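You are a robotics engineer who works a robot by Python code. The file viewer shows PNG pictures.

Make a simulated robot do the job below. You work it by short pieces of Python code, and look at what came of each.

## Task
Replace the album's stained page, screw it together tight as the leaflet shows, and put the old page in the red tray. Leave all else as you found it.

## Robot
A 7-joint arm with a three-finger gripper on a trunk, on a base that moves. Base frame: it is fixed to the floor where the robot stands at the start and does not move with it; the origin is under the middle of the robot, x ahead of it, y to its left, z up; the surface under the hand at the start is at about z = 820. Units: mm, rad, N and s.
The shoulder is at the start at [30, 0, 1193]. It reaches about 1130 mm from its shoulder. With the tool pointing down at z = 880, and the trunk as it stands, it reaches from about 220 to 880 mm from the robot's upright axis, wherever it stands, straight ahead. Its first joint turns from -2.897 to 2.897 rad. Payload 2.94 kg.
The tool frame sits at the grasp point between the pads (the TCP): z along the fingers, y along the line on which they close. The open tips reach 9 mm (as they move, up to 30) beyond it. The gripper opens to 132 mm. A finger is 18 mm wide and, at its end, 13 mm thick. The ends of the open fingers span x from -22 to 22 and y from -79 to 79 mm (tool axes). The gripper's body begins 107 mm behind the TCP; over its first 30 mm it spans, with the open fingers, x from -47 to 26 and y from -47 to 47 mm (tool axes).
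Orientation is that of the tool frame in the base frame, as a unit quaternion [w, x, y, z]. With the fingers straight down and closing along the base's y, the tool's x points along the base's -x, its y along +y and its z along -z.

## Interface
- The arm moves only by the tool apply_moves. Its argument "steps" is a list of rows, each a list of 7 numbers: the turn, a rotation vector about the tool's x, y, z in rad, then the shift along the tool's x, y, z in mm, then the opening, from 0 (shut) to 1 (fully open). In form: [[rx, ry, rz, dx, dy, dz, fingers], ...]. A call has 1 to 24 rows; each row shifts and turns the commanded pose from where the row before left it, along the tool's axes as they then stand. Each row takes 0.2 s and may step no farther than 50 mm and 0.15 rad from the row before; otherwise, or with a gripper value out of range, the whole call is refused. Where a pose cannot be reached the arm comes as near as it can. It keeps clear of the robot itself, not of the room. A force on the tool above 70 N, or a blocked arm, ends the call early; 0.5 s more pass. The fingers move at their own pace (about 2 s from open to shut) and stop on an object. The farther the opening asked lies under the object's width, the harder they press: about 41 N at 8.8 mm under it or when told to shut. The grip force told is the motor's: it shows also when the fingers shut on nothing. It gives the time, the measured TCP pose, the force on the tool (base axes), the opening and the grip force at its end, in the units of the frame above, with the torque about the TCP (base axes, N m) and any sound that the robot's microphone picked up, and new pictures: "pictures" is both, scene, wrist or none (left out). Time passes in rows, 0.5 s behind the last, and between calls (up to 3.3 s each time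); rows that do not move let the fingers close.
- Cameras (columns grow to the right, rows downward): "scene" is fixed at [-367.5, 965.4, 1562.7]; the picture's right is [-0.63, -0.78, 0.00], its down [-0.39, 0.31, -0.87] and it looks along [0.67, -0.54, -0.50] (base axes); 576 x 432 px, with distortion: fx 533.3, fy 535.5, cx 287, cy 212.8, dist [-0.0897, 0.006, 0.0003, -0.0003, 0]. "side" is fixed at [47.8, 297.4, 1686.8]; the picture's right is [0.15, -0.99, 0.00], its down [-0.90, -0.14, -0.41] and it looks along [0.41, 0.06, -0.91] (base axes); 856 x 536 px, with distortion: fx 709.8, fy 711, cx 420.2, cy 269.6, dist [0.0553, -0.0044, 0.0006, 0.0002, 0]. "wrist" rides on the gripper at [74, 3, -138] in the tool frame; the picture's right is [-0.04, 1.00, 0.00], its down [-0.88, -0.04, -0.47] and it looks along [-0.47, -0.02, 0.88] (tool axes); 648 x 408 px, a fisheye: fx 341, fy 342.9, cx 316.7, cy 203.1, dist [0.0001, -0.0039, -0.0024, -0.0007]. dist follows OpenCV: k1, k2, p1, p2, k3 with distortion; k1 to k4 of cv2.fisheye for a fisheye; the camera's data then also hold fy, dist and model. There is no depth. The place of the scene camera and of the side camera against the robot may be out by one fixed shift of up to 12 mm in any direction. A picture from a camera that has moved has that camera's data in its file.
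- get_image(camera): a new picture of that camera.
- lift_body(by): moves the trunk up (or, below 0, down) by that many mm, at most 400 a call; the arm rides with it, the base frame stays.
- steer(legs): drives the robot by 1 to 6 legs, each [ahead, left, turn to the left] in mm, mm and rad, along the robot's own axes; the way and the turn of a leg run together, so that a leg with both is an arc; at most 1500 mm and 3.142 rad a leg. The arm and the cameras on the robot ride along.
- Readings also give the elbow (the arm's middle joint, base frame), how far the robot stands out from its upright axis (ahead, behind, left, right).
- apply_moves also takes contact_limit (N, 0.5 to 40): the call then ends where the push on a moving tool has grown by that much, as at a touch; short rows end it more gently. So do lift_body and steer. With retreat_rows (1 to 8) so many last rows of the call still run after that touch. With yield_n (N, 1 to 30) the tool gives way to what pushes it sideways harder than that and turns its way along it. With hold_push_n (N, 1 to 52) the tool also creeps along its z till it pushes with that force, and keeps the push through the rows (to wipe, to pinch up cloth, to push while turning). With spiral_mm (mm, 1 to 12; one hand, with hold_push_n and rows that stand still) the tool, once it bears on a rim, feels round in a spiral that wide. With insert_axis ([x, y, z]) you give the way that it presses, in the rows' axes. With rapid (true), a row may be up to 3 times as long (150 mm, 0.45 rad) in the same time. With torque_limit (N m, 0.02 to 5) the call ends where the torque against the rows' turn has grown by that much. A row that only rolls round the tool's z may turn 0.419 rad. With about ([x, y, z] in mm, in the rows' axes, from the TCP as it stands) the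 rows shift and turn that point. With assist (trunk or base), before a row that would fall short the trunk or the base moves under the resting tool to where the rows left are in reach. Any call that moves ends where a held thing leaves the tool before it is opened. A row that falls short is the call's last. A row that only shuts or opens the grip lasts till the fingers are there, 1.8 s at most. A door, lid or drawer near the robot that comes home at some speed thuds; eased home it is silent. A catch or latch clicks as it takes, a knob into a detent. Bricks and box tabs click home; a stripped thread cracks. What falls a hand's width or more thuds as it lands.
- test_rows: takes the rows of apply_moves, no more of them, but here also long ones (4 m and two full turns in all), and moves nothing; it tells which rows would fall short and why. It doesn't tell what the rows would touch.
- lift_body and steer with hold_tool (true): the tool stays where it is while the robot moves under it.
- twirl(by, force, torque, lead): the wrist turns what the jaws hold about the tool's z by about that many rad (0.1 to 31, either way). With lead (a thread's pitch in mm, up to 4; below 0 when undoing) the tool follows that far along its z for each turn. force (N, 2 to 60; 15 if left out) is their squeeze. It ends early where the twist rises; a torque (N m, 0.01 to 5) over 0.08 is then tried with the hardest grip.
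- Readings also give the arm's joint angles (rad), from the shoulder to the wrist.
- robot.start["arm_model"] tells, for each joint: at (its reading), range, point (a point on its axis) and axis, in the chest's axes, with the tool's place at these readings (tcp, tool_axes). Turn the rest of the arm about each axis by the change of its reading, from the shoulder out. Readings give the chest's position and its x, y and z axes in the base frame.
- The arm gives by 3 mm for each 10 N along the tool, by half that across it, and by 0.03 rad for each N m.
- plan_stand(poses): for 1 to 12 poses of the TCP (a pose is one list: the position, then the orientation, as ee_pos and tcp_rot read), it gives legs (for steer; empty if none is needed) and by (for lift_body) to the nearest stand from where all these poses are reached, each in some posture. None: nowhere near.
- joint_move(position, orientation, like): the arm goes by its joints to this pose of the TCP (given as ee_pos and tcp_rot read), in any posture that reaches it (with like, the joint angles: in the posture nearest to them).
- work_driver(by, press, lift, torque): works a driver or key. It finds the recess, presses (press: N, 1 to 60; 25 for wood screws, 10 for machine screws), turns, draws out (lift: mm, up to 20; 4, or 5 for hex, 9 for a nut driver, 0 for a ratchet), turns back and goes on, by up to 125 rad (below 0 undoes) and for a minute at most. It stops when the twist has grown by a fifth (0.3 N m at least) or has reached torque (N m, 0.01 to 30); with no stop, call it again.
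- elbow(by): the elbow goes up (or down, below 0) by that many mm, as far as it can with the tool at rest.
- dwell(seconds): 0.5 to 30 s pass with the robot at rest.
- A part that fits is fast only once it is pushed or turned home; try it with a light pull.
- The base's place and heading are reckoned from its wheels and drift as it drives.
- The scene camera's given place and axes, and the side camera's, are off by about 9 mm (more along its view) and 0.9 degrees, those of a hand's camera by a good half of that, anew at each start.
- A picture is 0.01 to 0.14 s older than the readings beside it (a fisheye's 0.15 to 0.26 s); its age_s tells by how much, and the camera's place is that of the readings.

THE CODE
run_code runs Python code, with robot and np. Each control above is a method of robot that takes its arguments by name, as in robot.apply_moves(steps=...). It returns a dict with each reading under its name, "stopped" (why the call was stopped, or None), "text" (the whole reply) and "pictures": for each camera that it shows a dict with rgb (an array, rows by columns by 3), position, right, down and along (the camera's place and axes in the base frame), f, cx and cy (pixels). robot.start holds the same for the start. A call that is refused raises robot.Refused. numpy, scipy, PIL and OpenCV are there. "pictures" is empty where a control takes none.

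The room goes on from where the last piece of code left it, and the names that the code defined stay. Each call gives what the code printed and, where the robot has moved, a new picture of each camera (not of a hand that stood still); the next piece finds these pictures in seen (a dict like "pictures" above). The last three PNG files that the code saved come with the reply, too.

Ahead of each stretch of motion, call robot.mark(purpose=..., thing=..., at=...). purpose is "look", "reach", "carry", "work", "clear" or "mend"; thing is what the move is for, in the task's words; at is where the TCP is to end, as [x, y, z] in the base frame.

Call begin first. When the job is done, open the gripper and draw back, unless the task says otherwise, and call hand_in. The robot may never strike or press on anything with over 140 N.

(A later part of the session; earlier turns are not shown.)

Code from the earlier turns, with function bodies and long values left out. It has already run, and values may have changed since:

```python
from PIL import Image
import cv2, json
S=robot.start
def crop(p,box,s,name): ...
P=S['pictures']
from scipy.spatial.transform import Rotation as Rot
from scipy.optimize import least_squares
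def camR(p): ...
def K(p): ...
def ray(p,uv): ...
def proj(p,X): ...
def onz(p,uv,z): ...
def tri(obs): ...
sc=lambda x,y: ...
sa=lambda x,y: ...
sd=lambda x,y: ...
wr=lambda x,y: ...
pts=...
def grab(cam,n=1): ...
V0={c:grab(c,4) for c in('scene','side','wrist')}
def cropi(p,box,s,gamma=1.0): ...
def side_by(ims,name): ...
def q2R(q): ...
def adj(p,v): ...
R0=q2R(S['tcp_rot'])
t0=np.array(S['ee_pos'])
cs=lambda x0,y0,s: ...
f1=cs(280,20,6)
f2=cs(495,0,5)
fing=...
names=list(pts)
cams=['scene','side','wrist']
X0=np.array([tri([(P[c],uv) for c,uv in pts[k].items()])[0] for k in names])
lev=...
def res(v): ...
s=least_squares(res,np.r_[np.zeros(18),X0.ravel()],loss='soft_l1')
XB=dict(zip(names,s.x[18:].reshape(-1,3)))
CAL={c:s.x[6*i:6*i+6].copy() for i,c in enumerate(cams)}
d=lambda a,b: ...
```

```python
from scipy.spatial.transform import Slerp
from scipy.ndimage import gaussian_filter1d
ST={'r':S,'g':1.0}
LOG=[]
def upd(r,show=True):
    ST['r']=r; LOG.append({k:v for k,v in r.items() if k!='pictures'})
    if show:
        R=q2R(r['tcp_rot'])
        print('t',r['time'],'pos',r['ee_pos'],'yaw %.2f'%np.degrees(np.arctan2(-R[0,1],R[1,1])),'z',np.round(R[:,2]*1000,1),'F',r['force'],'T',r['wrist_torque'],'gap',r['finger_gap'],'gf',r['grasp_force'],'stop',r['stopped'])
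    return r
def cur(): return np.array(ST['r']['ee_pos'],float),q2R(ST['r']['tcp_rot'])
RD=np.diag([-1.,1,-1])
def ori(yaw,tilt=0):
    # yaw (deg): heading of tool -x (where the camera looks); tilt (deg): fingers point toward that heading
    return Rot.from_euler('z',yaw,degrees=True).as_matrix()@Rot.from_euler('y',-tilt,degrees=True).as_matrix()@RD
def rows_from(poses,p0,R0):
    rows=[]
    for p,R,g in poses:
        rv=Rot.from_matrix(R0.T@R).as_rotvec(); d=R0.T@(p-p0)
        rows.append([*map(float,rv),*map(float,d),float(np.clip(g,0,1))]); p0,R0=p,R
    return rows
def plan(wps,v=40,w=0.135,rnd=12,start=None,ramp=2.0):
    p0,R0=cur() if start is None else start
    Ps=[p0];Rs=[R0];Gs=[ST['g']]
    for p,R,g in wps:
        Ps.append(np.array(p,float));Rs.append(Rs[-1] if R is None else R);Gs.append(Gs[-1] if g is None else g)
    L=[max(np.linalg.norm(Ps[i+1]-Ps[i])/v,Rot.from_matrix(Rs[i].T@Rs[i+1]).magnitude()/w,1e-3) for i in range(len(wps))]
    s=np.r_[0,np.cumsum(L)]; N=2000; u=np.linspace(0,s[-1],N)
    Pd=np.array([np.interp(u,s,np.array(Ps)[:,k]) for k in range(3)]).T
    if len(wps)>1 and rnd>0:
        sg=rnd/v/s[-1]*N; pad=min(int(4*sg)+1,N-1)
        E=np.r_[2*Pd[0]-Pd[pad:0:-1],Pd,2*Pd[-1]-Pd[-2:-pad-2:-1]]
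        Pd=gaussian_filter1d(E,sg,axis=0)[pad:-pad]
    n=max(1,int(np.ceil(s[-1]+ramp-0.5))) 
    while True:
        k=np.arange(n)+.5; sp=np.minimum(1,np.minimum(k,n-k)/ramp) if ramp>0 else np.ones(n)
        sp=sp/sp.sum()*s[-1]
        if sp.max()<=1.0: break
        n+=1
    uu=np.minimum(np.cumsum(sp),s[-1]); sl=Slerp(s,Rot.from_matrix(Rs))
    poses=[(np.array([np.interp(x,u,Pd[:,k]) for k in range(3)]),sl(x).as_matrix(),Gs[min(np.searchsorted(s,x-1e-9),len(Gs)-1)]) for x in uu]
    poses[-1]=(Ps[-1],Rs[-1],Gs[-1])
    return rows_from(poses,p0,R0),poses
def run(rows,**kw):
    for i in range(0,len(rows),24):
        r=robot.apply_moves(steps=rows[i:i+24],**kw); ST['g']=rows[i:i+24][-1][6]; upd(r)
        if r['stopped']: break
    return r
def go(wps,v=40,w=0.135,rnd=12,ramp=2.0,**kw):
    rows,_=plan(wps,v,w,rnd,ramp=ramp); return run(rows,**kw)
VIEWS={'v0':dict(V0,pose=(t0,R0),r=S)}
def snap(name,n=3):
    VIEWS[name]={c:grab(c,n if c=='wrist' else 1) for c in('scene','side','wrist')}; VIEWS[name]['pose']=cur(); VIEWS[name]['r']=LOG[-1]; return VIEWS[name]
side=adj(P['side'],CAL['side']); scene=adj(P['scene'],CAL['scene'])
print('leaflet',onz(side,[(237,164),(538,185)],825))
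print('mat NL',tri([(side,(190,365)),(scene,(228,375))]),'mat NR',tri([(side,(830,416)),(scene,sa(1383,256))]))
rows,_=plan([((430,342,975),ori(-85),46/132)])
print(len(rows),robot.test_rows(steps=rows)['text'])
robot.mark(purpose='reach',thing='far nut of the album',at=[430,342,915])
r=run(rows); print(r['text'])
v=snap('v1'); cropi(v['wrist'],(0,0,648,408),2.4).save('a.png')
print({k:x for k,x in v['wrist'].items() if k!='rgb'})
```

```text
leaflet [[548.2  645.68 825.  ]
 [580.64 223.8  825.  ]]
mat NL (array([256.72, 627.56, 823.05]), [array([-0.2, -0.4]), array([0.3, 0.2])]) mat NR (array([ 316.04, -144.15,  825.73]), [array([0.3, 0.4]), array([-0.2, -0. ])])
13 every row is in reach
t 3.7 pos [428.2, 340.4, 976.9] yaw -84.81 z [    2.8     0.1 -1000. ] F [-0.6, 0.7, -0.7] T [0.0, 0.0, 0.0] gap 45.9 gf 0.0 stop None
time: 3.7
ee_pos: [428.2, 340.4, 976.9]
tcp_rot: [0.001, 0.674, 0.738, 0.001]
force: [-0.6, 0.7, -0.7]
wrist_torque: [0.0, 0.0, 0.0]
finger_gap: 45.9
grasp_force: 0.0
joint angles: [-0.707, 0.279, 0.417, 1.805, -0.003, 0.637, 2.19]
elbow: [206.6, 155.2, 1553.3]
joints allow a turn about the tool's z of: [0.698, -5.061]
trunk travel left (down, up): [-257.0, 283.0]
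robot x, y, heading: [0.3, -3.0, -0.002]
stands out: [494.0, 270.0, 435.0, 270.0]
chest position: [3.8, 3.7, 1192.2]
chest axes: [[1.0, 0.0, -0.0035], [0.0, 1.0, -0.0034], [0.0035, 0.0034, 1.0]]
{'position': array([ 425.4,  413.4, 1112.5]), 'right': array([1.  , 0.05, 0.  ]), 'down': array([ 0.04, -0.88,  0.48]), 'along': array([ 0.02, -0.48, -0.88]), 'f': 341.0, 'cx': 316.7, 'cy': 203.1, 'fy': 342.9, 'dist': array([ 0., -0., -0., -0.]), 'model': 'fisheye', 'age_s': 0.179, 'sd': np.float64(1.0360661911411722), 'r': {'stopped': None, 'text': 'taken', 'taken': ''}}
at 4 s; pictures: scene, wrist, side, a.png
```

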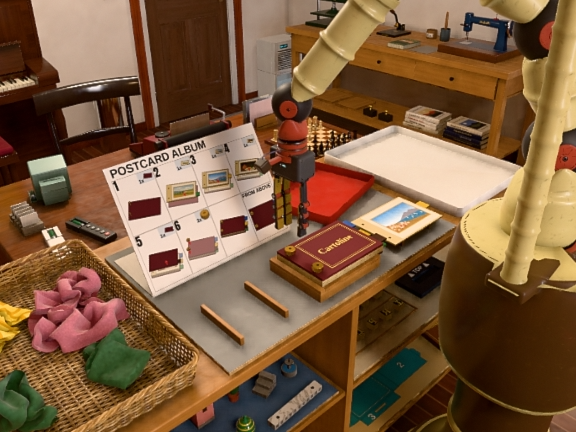

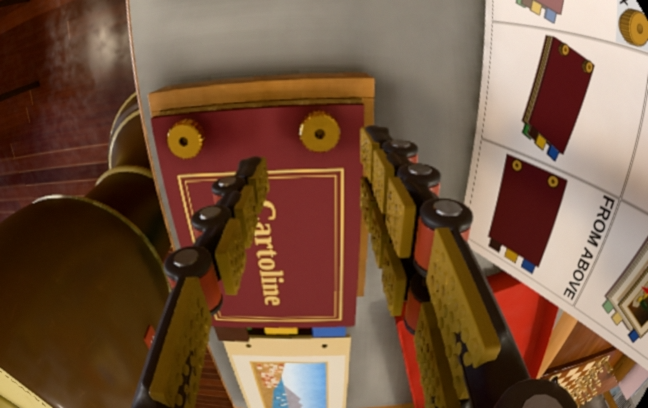

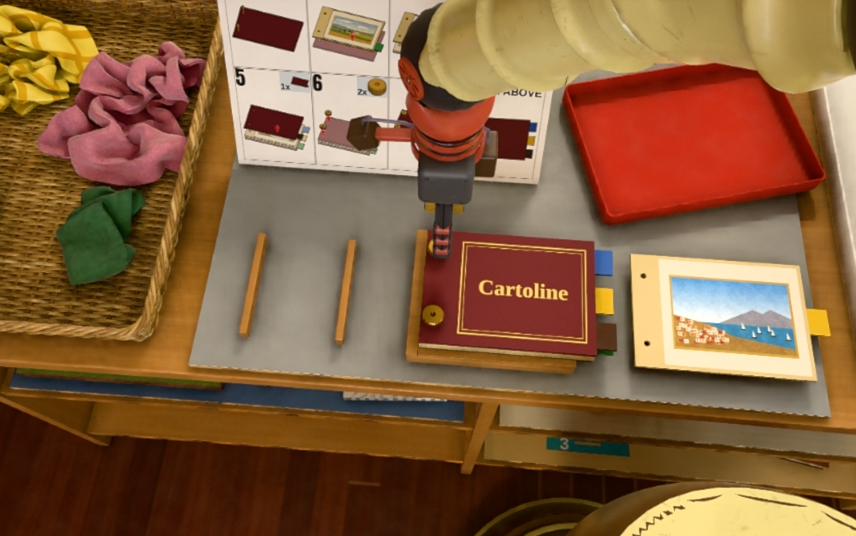

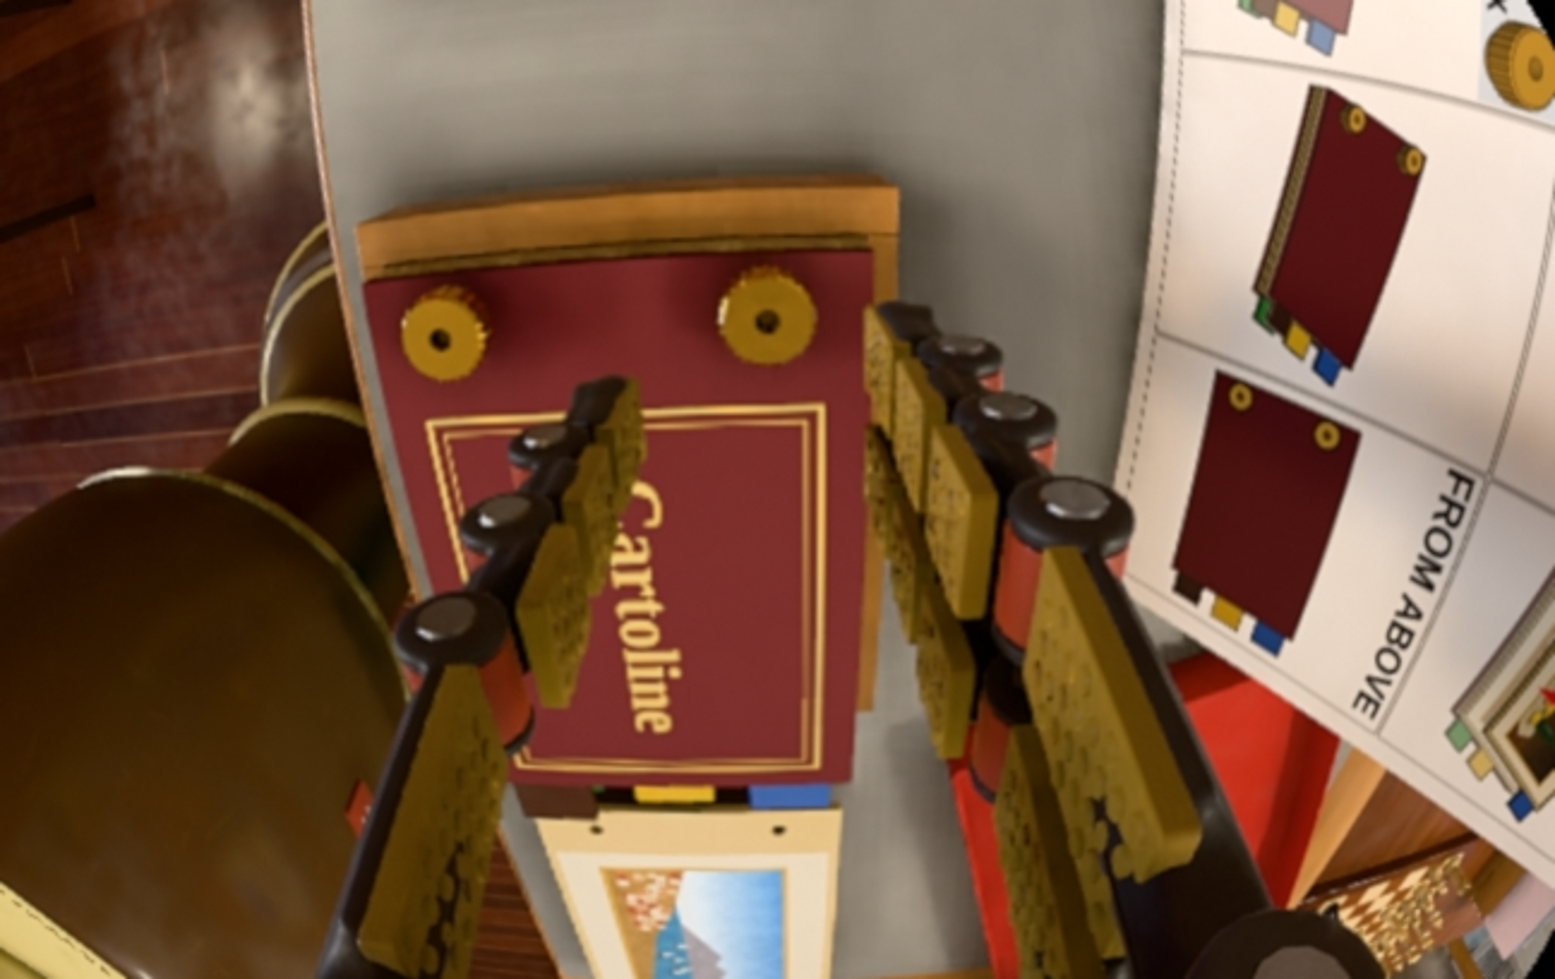

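```python
v=VIEWS['v1']
cropi(v['wrist'],(140,60,420,240),5.5,0.8).save('a.png')
cropi(v['wrist'],(200,280,380,408),8,0.8).save('b.png')
side_by([cropi(v['scene'],(260,170,340,290),8,0.7),cropi(v['side'],(405,170,485,290),8,0.7)],'c.png')
```

```text
at 4 s; pictures: a.png, b.png, c.png
```

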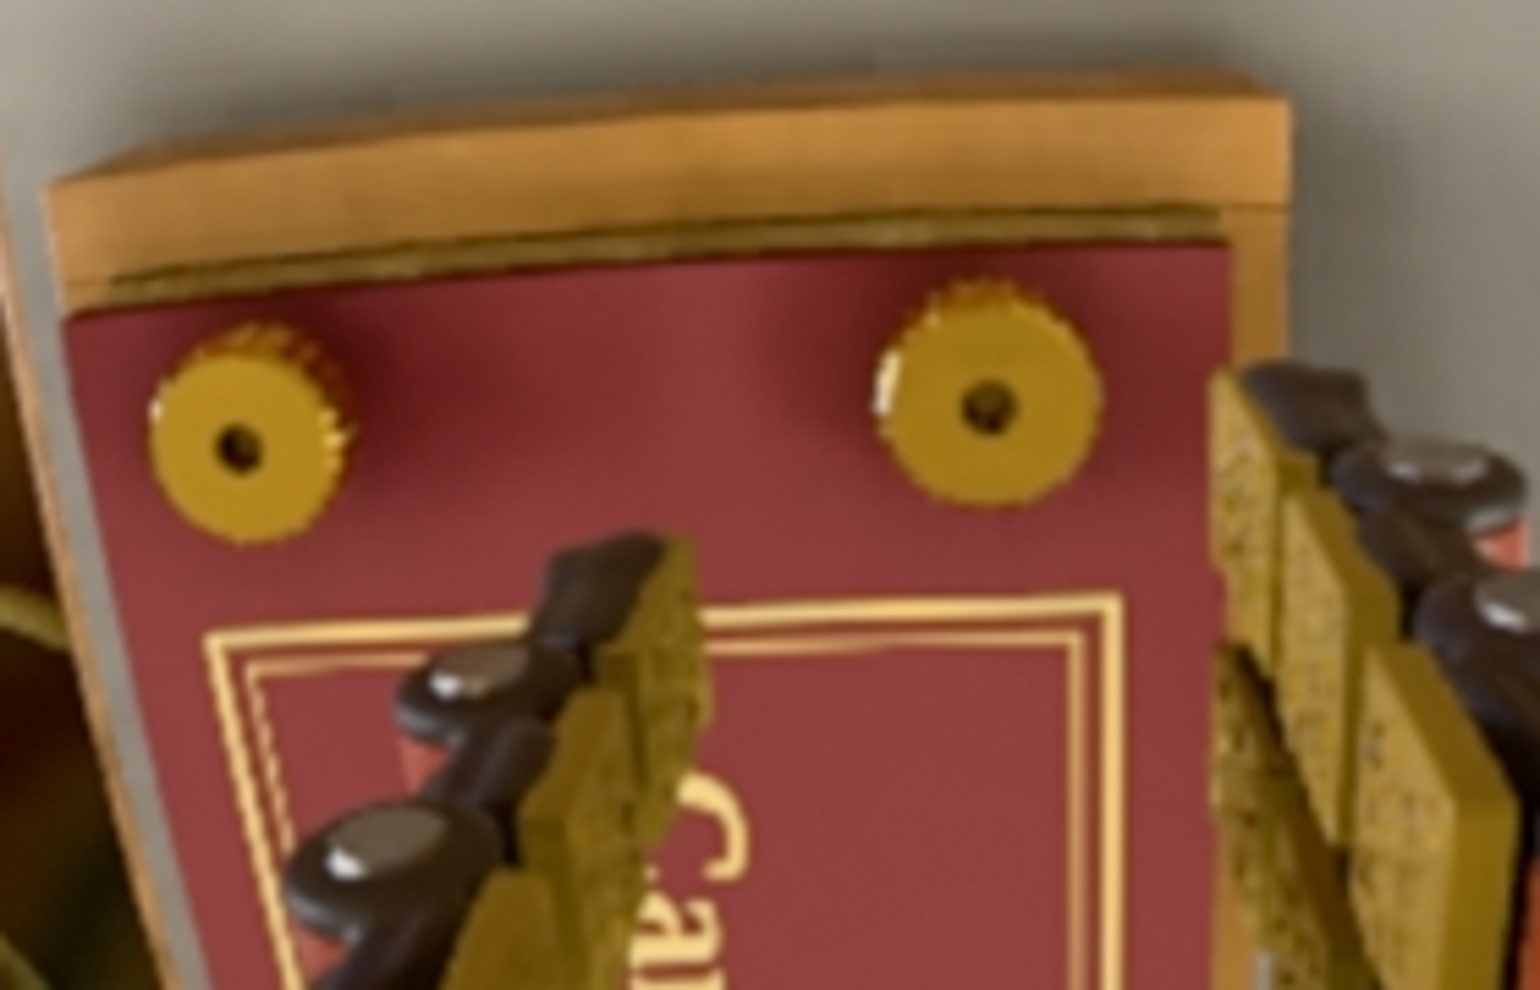

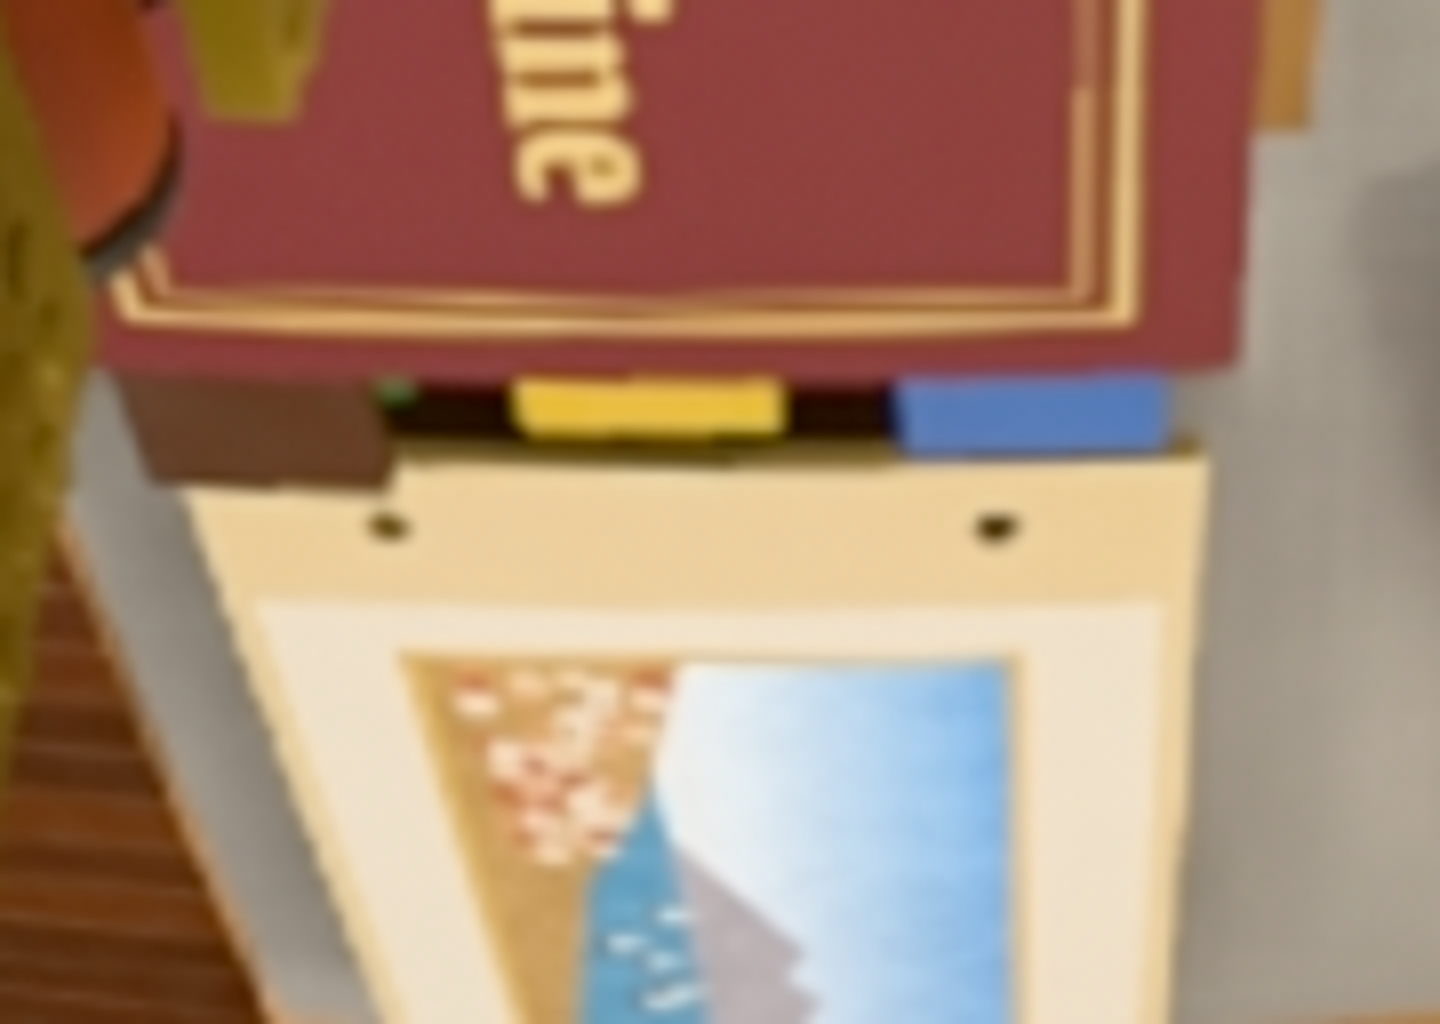

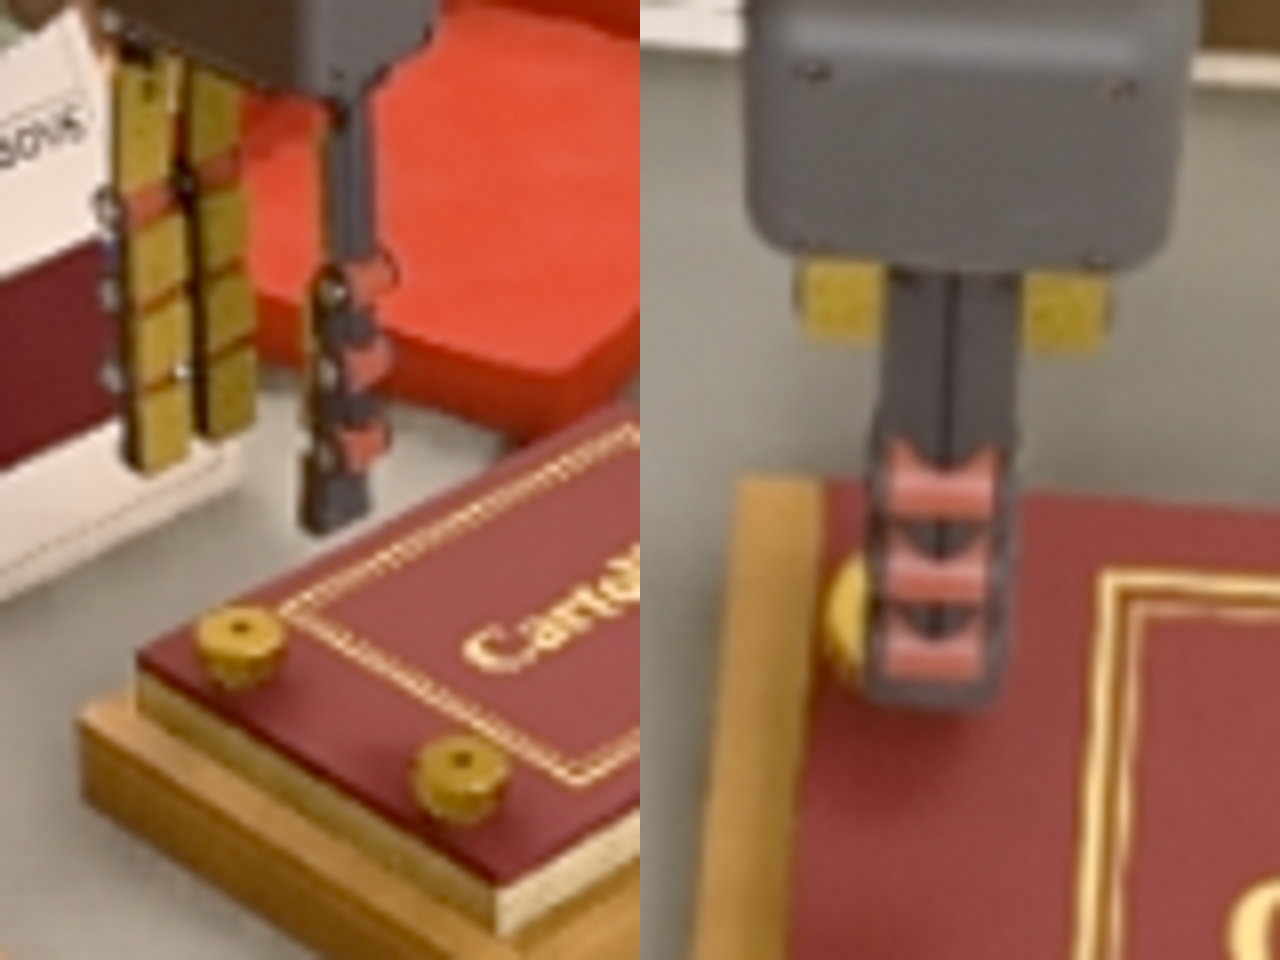

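```python
Rct=Rot.from_matrix([camR(VIEWS[k]['wrist'])@VIEWS[k]['pose'][1] for k in('v0','v1')]).mean().as_matrix()
print([Rot.from_matrix(camR(VIEWS[k]['wrist'])@VIEWS[k]['pose'][1]@Rct.T).as_rotvec()*1000 for k in('v0','v1')])
def toolpose(k):
    v=VIEWS[k]; return v['pose'][0], camR(v['wrist']).T@Rct
OBS={k:{('v0' if c=='wrist' else c):uv for c,uv in o.items()} for k,o in pts.items()}
def add(view,f,**kw):
    for k,xy in kw.items(): OBS.setdefault(k,{})[view]=f(*xy)
a=cs(140,60,5.5); b=cs(200,280,8); c6=cs(395,220,6)
add('v1',a,nutF=(990,408),nutN=(240,448),covFL=(1229,246),covNL=(64,321),goldFL=(1123,593),goldNL=(204,634),blkFL=(1291,100),blkNL=(46,188),blkNLb=(152,146))
add('v1',b,covFR=(1238,365),goldFR=(1136,326),goldNR=(124,323),holeF=(996,527),holeN=(388,526),newFL=(1210,455),blueF=(1166,449),blueN=(906,455),yelF=(785,433),yelN=(525,437),brnF=(391,491),brnN=(156,483))
add('side',c6,nutF=(261,156),nutN=(229,565),covFL=(196,60),covFR=(1196,130),covNL=(143,732),covNR=(1213,810),goldFL=(405,126),goldFR=(1148,179),goldNL=(370,684),goldNR=(1155,744),blkFL=(134,56),blkNL=(65,802),blkNLb=(73,850),blueF=(1304,184),blueN=(1308,328),yelF=(1309,411),yelN=(1313,563),brnF=(1328,623),brnN=(1333,779))
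add('scene',sc,goldNL=(579,668),goldNR=(931,457),blkFL=(77,597),blkNL=(487,853),blkNLb=(487,940),brnF=(929,383),brnN=(1011,425))
add('v0',wr,blueN=(566,180),yelF=(562,139),yelN=(547,50))
s1=cs(260,170,8); s2=lambda x,y:cs(405,170,8)(x-640,y)
# finger pad corners: (view, x, side, dz, obs)
FO=[('v0',X[0],np.sign(X[1]),o) for X,o in fing]
FO+=[('v1',9,-1,dict(wrist=a(692,540))),('v1',-9,-1,dict(wrist=a(712,715))),('v1',22,1,dict(wrist=a(1211,374),scene=s1(143,474))),('v1',4,1,dict(wrist=a(1211,566),scene=s1(189,457))),('v1',-4,1,dict(wrist=a(1214,650),scene=s1(213,442))),('v1',-22,1,dict(wrist=a(1213,800),scene=s1(254,427)))]
LEV=[['covFL','covNL','covFR','covNR','goldFL','goldFR','goldNL','goldNR','brnF','brnN'],['newFL','newFR','newNR','newNL','holeF','holeN','ntabF','ntabN'],['nutF','nutN'],['rail1F','rail2F'],['blueF','blueN'],['yelF','yelN'],['blkFL','blkNL']]
H0=np.array([74,3,-138.])
def wcam(k,he=None,dp=None):
    he=HE if he is None else he
    t,R=toolpose(k)
    if dp is not None:
        dR=Rot.from_rotvec(dp[3:]).as_matrix(); t=t+dp[:3]; R=dR@R
    q=dict(VIEWS[k]['wrist']); q['position']=t+R@(H0+he[:3])
    q['right'],q['down'],q['along']=Rct@Rot.from_rotvec(he[3:]).as_matrix().T@R.T; q['tool']=(t,R); return q
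def bundle(show=True):
    global HE,XB,side,scene,DP,TIP
    names=[k for k in OBS if len(OBS[k])>1]; wv=sorted({c for o in OBS.values() for c in o}-{'scene','side'}|{f[0] for f in FO}); fv=sorted({f[0] for f in FO})
    def unpack(v):
        C={'scene':adj(P['scene'],v[:6]),'side':adj(P['side'],v[6:12])}; he=v[12:18]; i=18; dp={}
        for k in wv: dp[k]=v[i:i+6]; C[k]=wcam(k,he,dp[k]); i+=6
        tip={k:v[i+2*j:i+2*j+2] for j,k in enumerate(fv)}; i+=2*len(fv)
        return C,he,dp,tip,v[i],dict(zip(names,v[i+1:].reshape(-1,3)))
    n0=18+6*len(wv)+2*len(fv)+1
    C=unpack(np.zeros(n0+3*len(names)))[0]
    X0=np.array([tri([(C[c],uv) for c,uv in OBS[k].items()])[0] for k in names])
    byc={c:[k for k in names if c in OBS[k]] for c in C}
    def res(v,pr=False):
        C,he,dp,tip,ins,X=unpack(v); r=[]
        for c,ks in byc.items():
            if not ks: continue
            e=np.atleast_2d(proj(C[c],[X[k] for k in ks]))-np.array([OBS[k][c] for k in ks]); w=np.array([1.5 if 'rail' in k else .35 for k in ks])
            r+=list((e/w[:,None]).ravel())
            if pr: print(c,'rms',np.sqrt((e**2).mean()),[(k,x.round(1)) for k,x in zip(ks,e) if abs(x).max()>.8])
        for k,x,sg,o in FO:
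            gap=VIEWS[k]['r']['finger_gap']; cx=0 if sg<0 else 13*np.sign(x)
            Xf=np.array([x-np.sign(x-cx)*ins,sg*(gap/2+tip[k][1]),(9 if gap>120 else 29)+tip[k][0]]); t,R=C[k]['tool']
            for c,uv in o.items():
                e=proj(C[k if c=='wrist' else c],t+R@Xf)-uv; r+=list(e/(1 if c=='wrist' else .6))
                if pr and abs(e).max()>1.2: print('finger',k,x,sg,c,e)
        r+=list(v[:3]/10)+list(v[3:6]/.016)+list(v[6:9]/10)+list(v[9:12]/.016)+list(he[:3]/4)+list(he[3:]/.008)
        for k in wv: r+=list(dp[k][:3]/.8)+list(dp[k][3:]/.002)
        for k in fv: r+=[tip[k][0]/(1.5),tip[k][1]/1.5]
        r.append(ins/1)
        for g in LEV:
            z=np.array([X[k][2] for k in g if k in X]); r+=list((z-z.mean())/0.2)
        return np.array(r)
    s=least_squares(res,np.r_[np.zeros(n0),X0.ravel()],loss='soft_l1',x_scale='jac',max_nfev=60)
    C,HE,DP,TIP,ins,XB=unpack(s.x); side,scene=C['side'],C['scene']; res(s.x,True)
    print('cost',s.cost,'HE',HE[:3],np.degrees(HE[3:]),'scene',s.x[:3],np.degrees(s.x[3:6]),'side',s.x[6:9],np.degrees(s.x[9:12]),'tip',TIP,'ins',ins)
    for k in DP: print(k,DP[k][:3],DP[k][3:]*1000)
    if show:
        for k in XB: print(k,XB[k])
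bundle()
d=lambda a,b:round(np.linalg.norm(XB[a]-XB[b]),1)
print(d('nutF','nutN'),d('holeF','holeN'),d('covFL','covFR'),d('covFL','covNL'),d('newFL','newFR'),d('newFL','newNL'),d('ntabF','ntabN'),d('blueF','blueN'),d('blueN','yelF'),d('yelF','yelN'),d('brnF','brnN'))
```

```text
[array([-1.28,  0.25, -0.38]), array([ 1.28, -0.25,  0.38])]
scene rms 0.3560260426361447 [('covNL', array([ 0.1, -1.1])), ('blkNLb', array([-0.4,  1.7]))]
side rms 0.23470179098688976 [('covNL', array([-0.1, -0.9]))]
v0 rms 0.2546476712913399 []
v1 rms 0.2657053321766696 [('goldFR', array([-0.1, -0.9])), ('goldNR', array([ 0.3, -0.9]))]
finger v0 -9 -1 wrist [-0.49  2.41]
finger v1 4 1 wrist [ 0.61 -1.67]
finger v1 -22 1 wrist [-0.49  2.36]
cost 54.594685562188346 HE [-7.05  0.92 12.8 ] [-0.21 -0.41 -0.03] scene [-7.01 13.49 14.52] [ 0.24 -0.65  0.51] side [ 0.5   7.45 -5.82] [0.06 0.02 0.24] tip {'v0': array([-0.38,  0.17]), 'v1': array([-0.1 ,  0.07])} ins 0.6337874852637528
v0 [0.09 0.04 0.28] [ 0.13 -0.37 -0.09]
v1 [-0.06 -0.13 -0.31] [ 0.38 -0.28  0.02]
nutF [431.65 343.91 897.56]
nutN [342.36 337.28 897.64]
covFL [459.37 361.35 882.49]
covNL [312.19 349.59 882.29]
covFR [475.61 152.91 882.33]
covNR [328.11 141.55 882.44]
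goldFL [450.45 315.81 882.44]
goldFR [462.24 162.17 882.55]
newFL [480.36 100.79 854.15]
newFR [ 495.68 -107.44  854.13]
newNR [ 347.76 -118.35  854.13]
newNL [331.31  90.5  854.17]
holeF [451.56  83.62 854.19]
holeN [362.15  76.78 854.2 ]
blueF [469.85 128.53 875.41]
ntabF [ 440.05 -135.73  854.18]
ntabN [ 406.38 -137.62  854.2 ]
rail1F [447.01 459.03 847.73]
rail2F [437.48 577.76 847.73]
goldNL [327.76 306.06 882.49]
blkFL [468.94 376.65 861.58]
blkNL [301.02 363.48 861.64]
blkNLb [302.15 362.68 826.5 ]
goldNR [339.42 153.04 882.59]
blueN [436.34 126.24 875.41]
yelF [420.58 125.03 871.55]
yelN [386.46 122.33 871.68]
brnF [370.06 121.48 882.4 ]
brnN [338.08 119.   882.41]
89.5 89.7 209.1 147.6 208.8 149.4 33.7 33.6 16.3 34.2 32.1
at 4 s; pictures: none, as the robot has not moved
```

```python
robot.mark(purpose='reach',thing='far nut of the album',at=[431.7,343.9,916])
r=go([((431.7,344.0,916),ori(-85),40/132)],v=20)
v=snap('v2'); w=wcam('v2')
def overlay(p,box,s,pts3=[],lines=[],gamma=0.8,rad=2):
    im=np.array(cropi(p,box,s,gamma))
    f=lambda X:((np.atleast_2d(proj(p,X))-np.array(box[:2])+.5)*s-.5)
    for L in lines:
        L=np.array(L,float); LL=np.concatenate([np.linspace(L[i],L[i+1],12) for i in range(len(L)-1)])
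        cv2.polylines(im,[(f(LL)*16).round().astype(np.int32)],False,(0,255,255),1,cv2.LINE_AA,4)
    for X in pts3:
        u=f(X)[0]; cv2.circle(im,tuple((u*16).round().astype(int).tolist()),rad*16,(0,255,0),-1,cv2.LINE_AA,4)
    return Image.fromarray(im)
def circ(c,r,n=25): 
    a=np.linspace(0,2*np.pi,n); return np.array(c)+np.c_[r*np.cos(a),r*np.sin(a),0*a]
t,R=w['tool']; ax=t+R[:,2]*(t[2]-897.6)
overlay(w,(90,80,430,290),4.5,[ax],[circ(XB['nutF'],12.5),circ(XB['nutN'],12.5),circ(XB['nutN']-[0,0,15],12.5),circ(XB['nutF']-[0,0,15],12.5)]).save('a.png')
cropi(w,(90,80,430,290),4.5,0.8).save('b.png')
```

```text
t 5.2 pos [434.0, 344.5, 913.9] yaw -85.22 z [  -5.3   -8.7 -999.9] F [0.7, -1.0, -0.5] T [-0.02, 0.0, 0.01] gap 40.0 gf 0.0 stop None
at 5 s; pictures: scene, wrist, side, a.png, b.png
```

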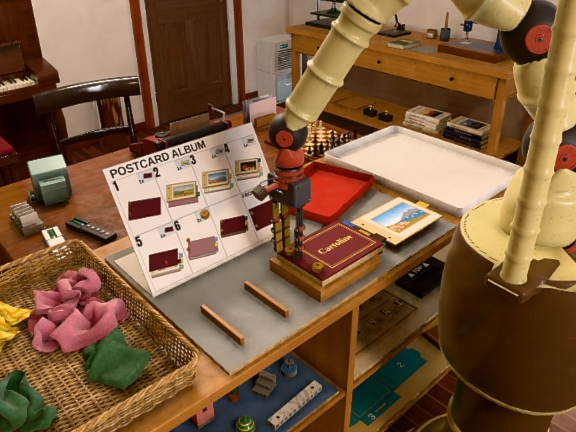

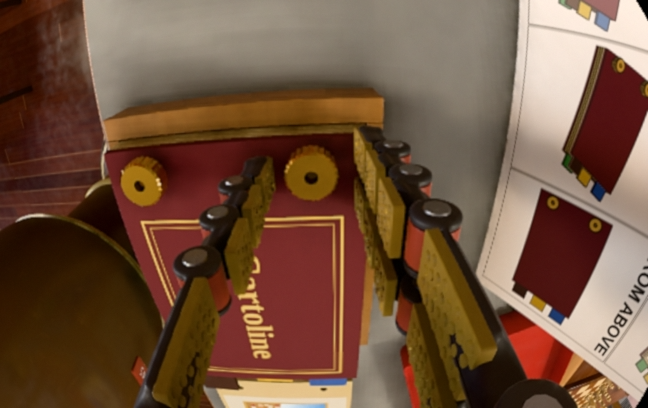

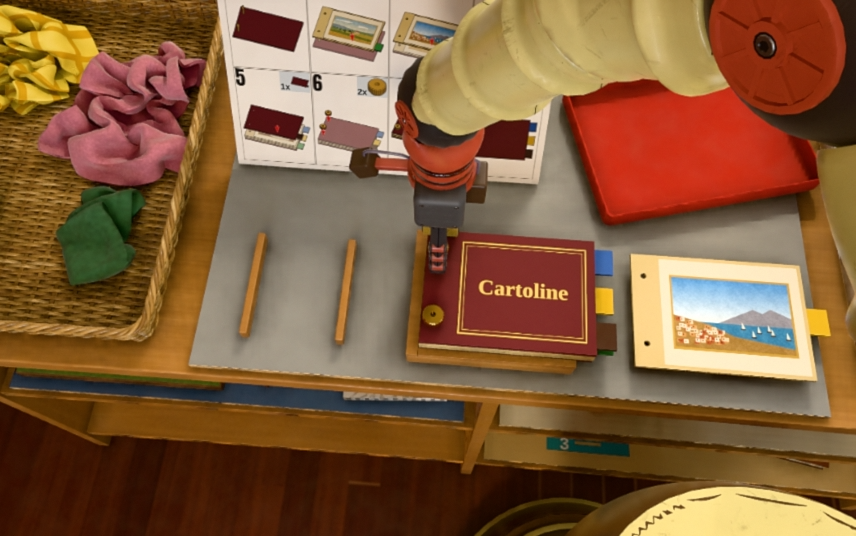

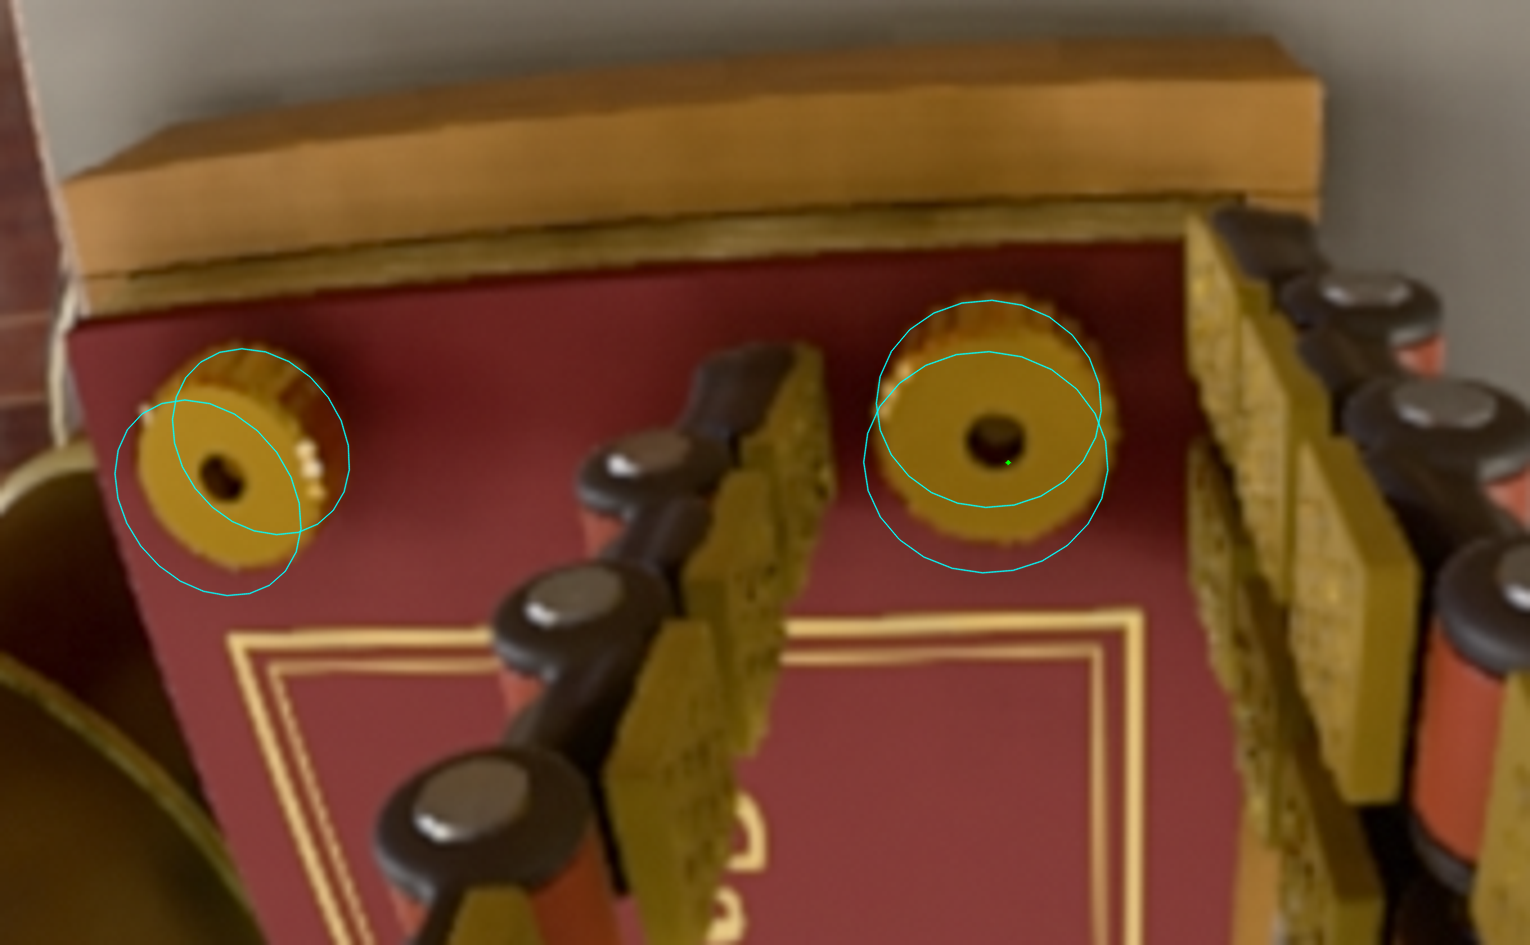

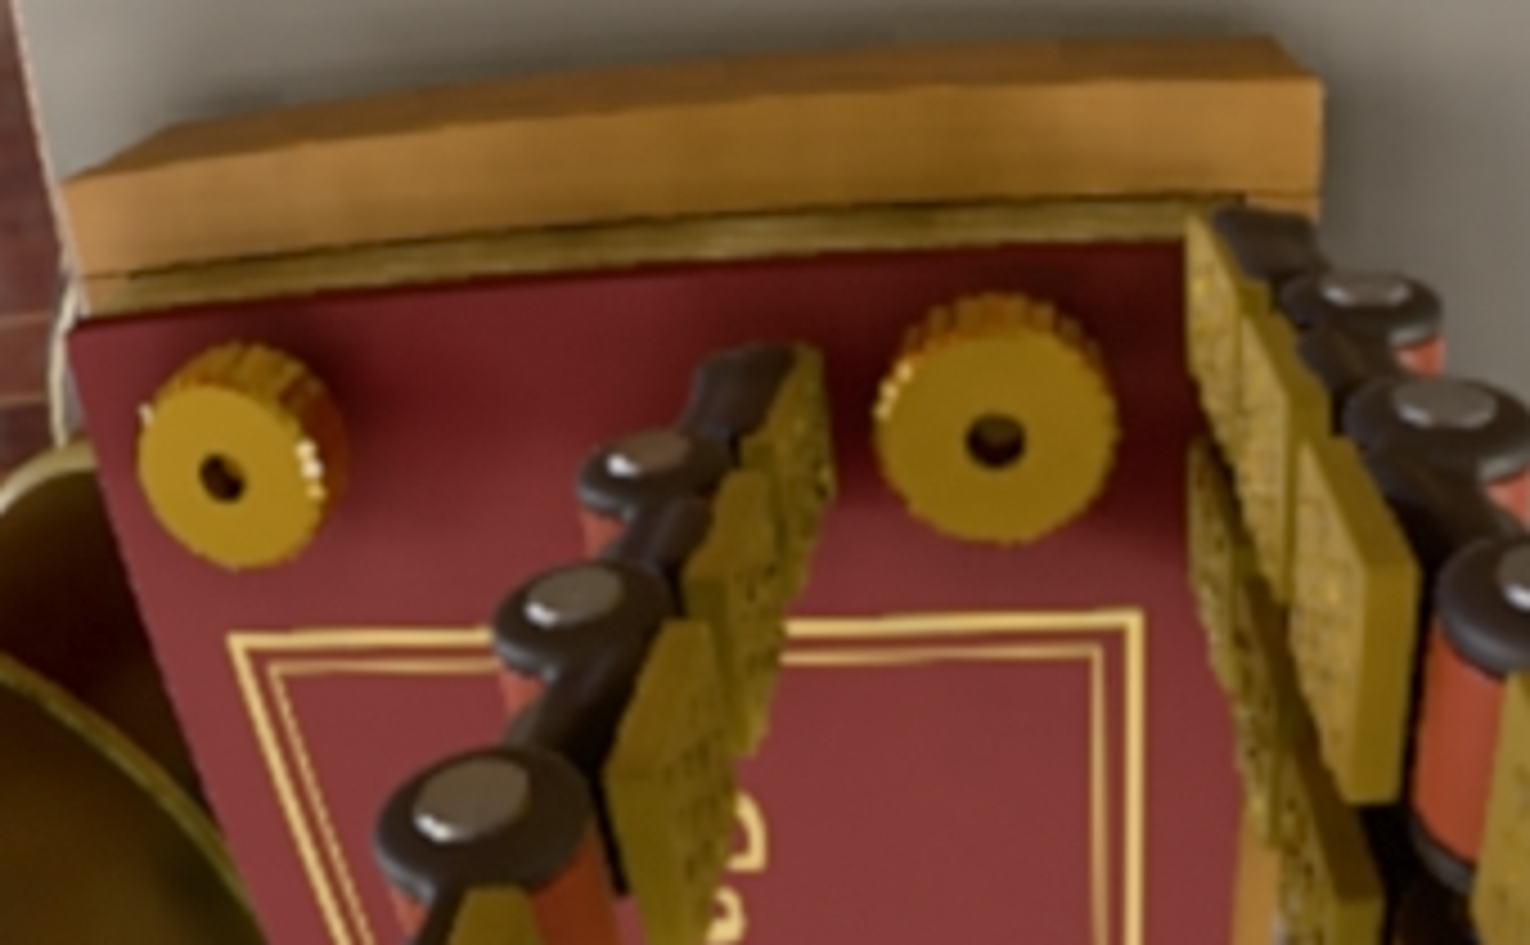

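```python
a=cs(90,80,4.5)
add('v2',a,nutF=(996,440),nutN=(222,477),covNL=(70,326),goldFL=(1143,609),goldNL=(226,634),blkFL=(1324,80),blkNL=(62,184),blkNLb=(168,125),blkFLb=(1268,35))
add('v1',cs(140,60,5.5),blkFLb=(1240,70)); add('scene',sc,blkFLb=(80,680))
FO+=[('v2',9,-1,dict(wrist=a(820,348))),('v2',-9,-1,dict(wrist=a(836,494))),('v2',22,1,dict(wrist=a(1186,214))),('v2',4,1,dict(wrist=a(1188,370))),('v2',-4,1,dict(wrist=a(1190,442))),('v2',-22,1,dict(wrist=a(1190,572)))]
cropi(VIEWS['v2']['wrist'],(190,290,390,408),7,0.8).save('a.png')
side_by([cropi(VIEWS['v2']['scene'],(260,190,340,310),8,0.7),cropi(VIEWS['v2']['side'],(405,190,485,310),8,0.7)],'c.png')
for k in VIEWS:
    v=VIEWS[k]; t,R=v['pose']; print(k,Rot.from_matrix(camR(v['wrist'])@R@Rct.T).as_rotvec()*1000, v['wrist']['position']-t-toolpose(k)[1]@H0, toolpose(k)[1][:,2]*1000, v['r']['joint angles'])
AM=S['arm_model']
def fk(r):
    T=np.eye(4)
    for q,q0,pt,ax in zip(r['joint angles'],AM['at'],AM['point'],AM['axis']):
        Rr=Rot.from_rotvec(np.array(ax)/np.linalg.norm(ax)*(q-q0)).as_matrix(); M=np.eye(4); M[:3,:3]=Rr; M[:3,3]=pt-Rr@pt; T=T@M
    C=np.array(r['chest axes']).T
    return r['chest position']+C@(T[:3,:3]@AM['tcp']+T[:3,3]), C@T[:3,:3]@np.array(AM['tool_axes']).T
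for k in VIEWS:
    t,R=fk(VIEWS[k]['r']); print(k,t,VIEWS[k]['pose'][0],R[:,2]*1000)
```

```text
v0 [-1.28  0.25 -0.38] [ 0.62 -1.23 -2.59] [   -1.28     0.02 -1000.  ] [-0.415, 0.113, 0.356, 1.922, 0.0, 0.749, 0.415]
v1 [ 1.28 -0.25  0.38] [ 1.34 -1.13 -2.3 ] [    2.93    -1.15 -1000.  ] [-0.707, 0.279, 0.417, 1.805, -0.003, 0.637, 2.19]
v2 [-2.64 -0.32 -3.56] [ 0.19 -1.63 -0.56] [  -3.43   -6.   -999.98] [-0.707, 0.379, 0.464, 1.758, -0.003, 0.543, 2.201]
v0 [ 465.48  191.64 1054.47] [ 469.2  194.8 1052.4] [    1.49     0.64 -1000.03]
v1 [423.61 336.76 978.69] [428.2 340.4 976.9] [    4.02    -0.1  -1000.03]
v2 [429.13 341.53 917.49] [434.  344.5 913.9] [   -1.1     -4.21 -1000.03]
at 5 s; pictures: a.png, c.png
```

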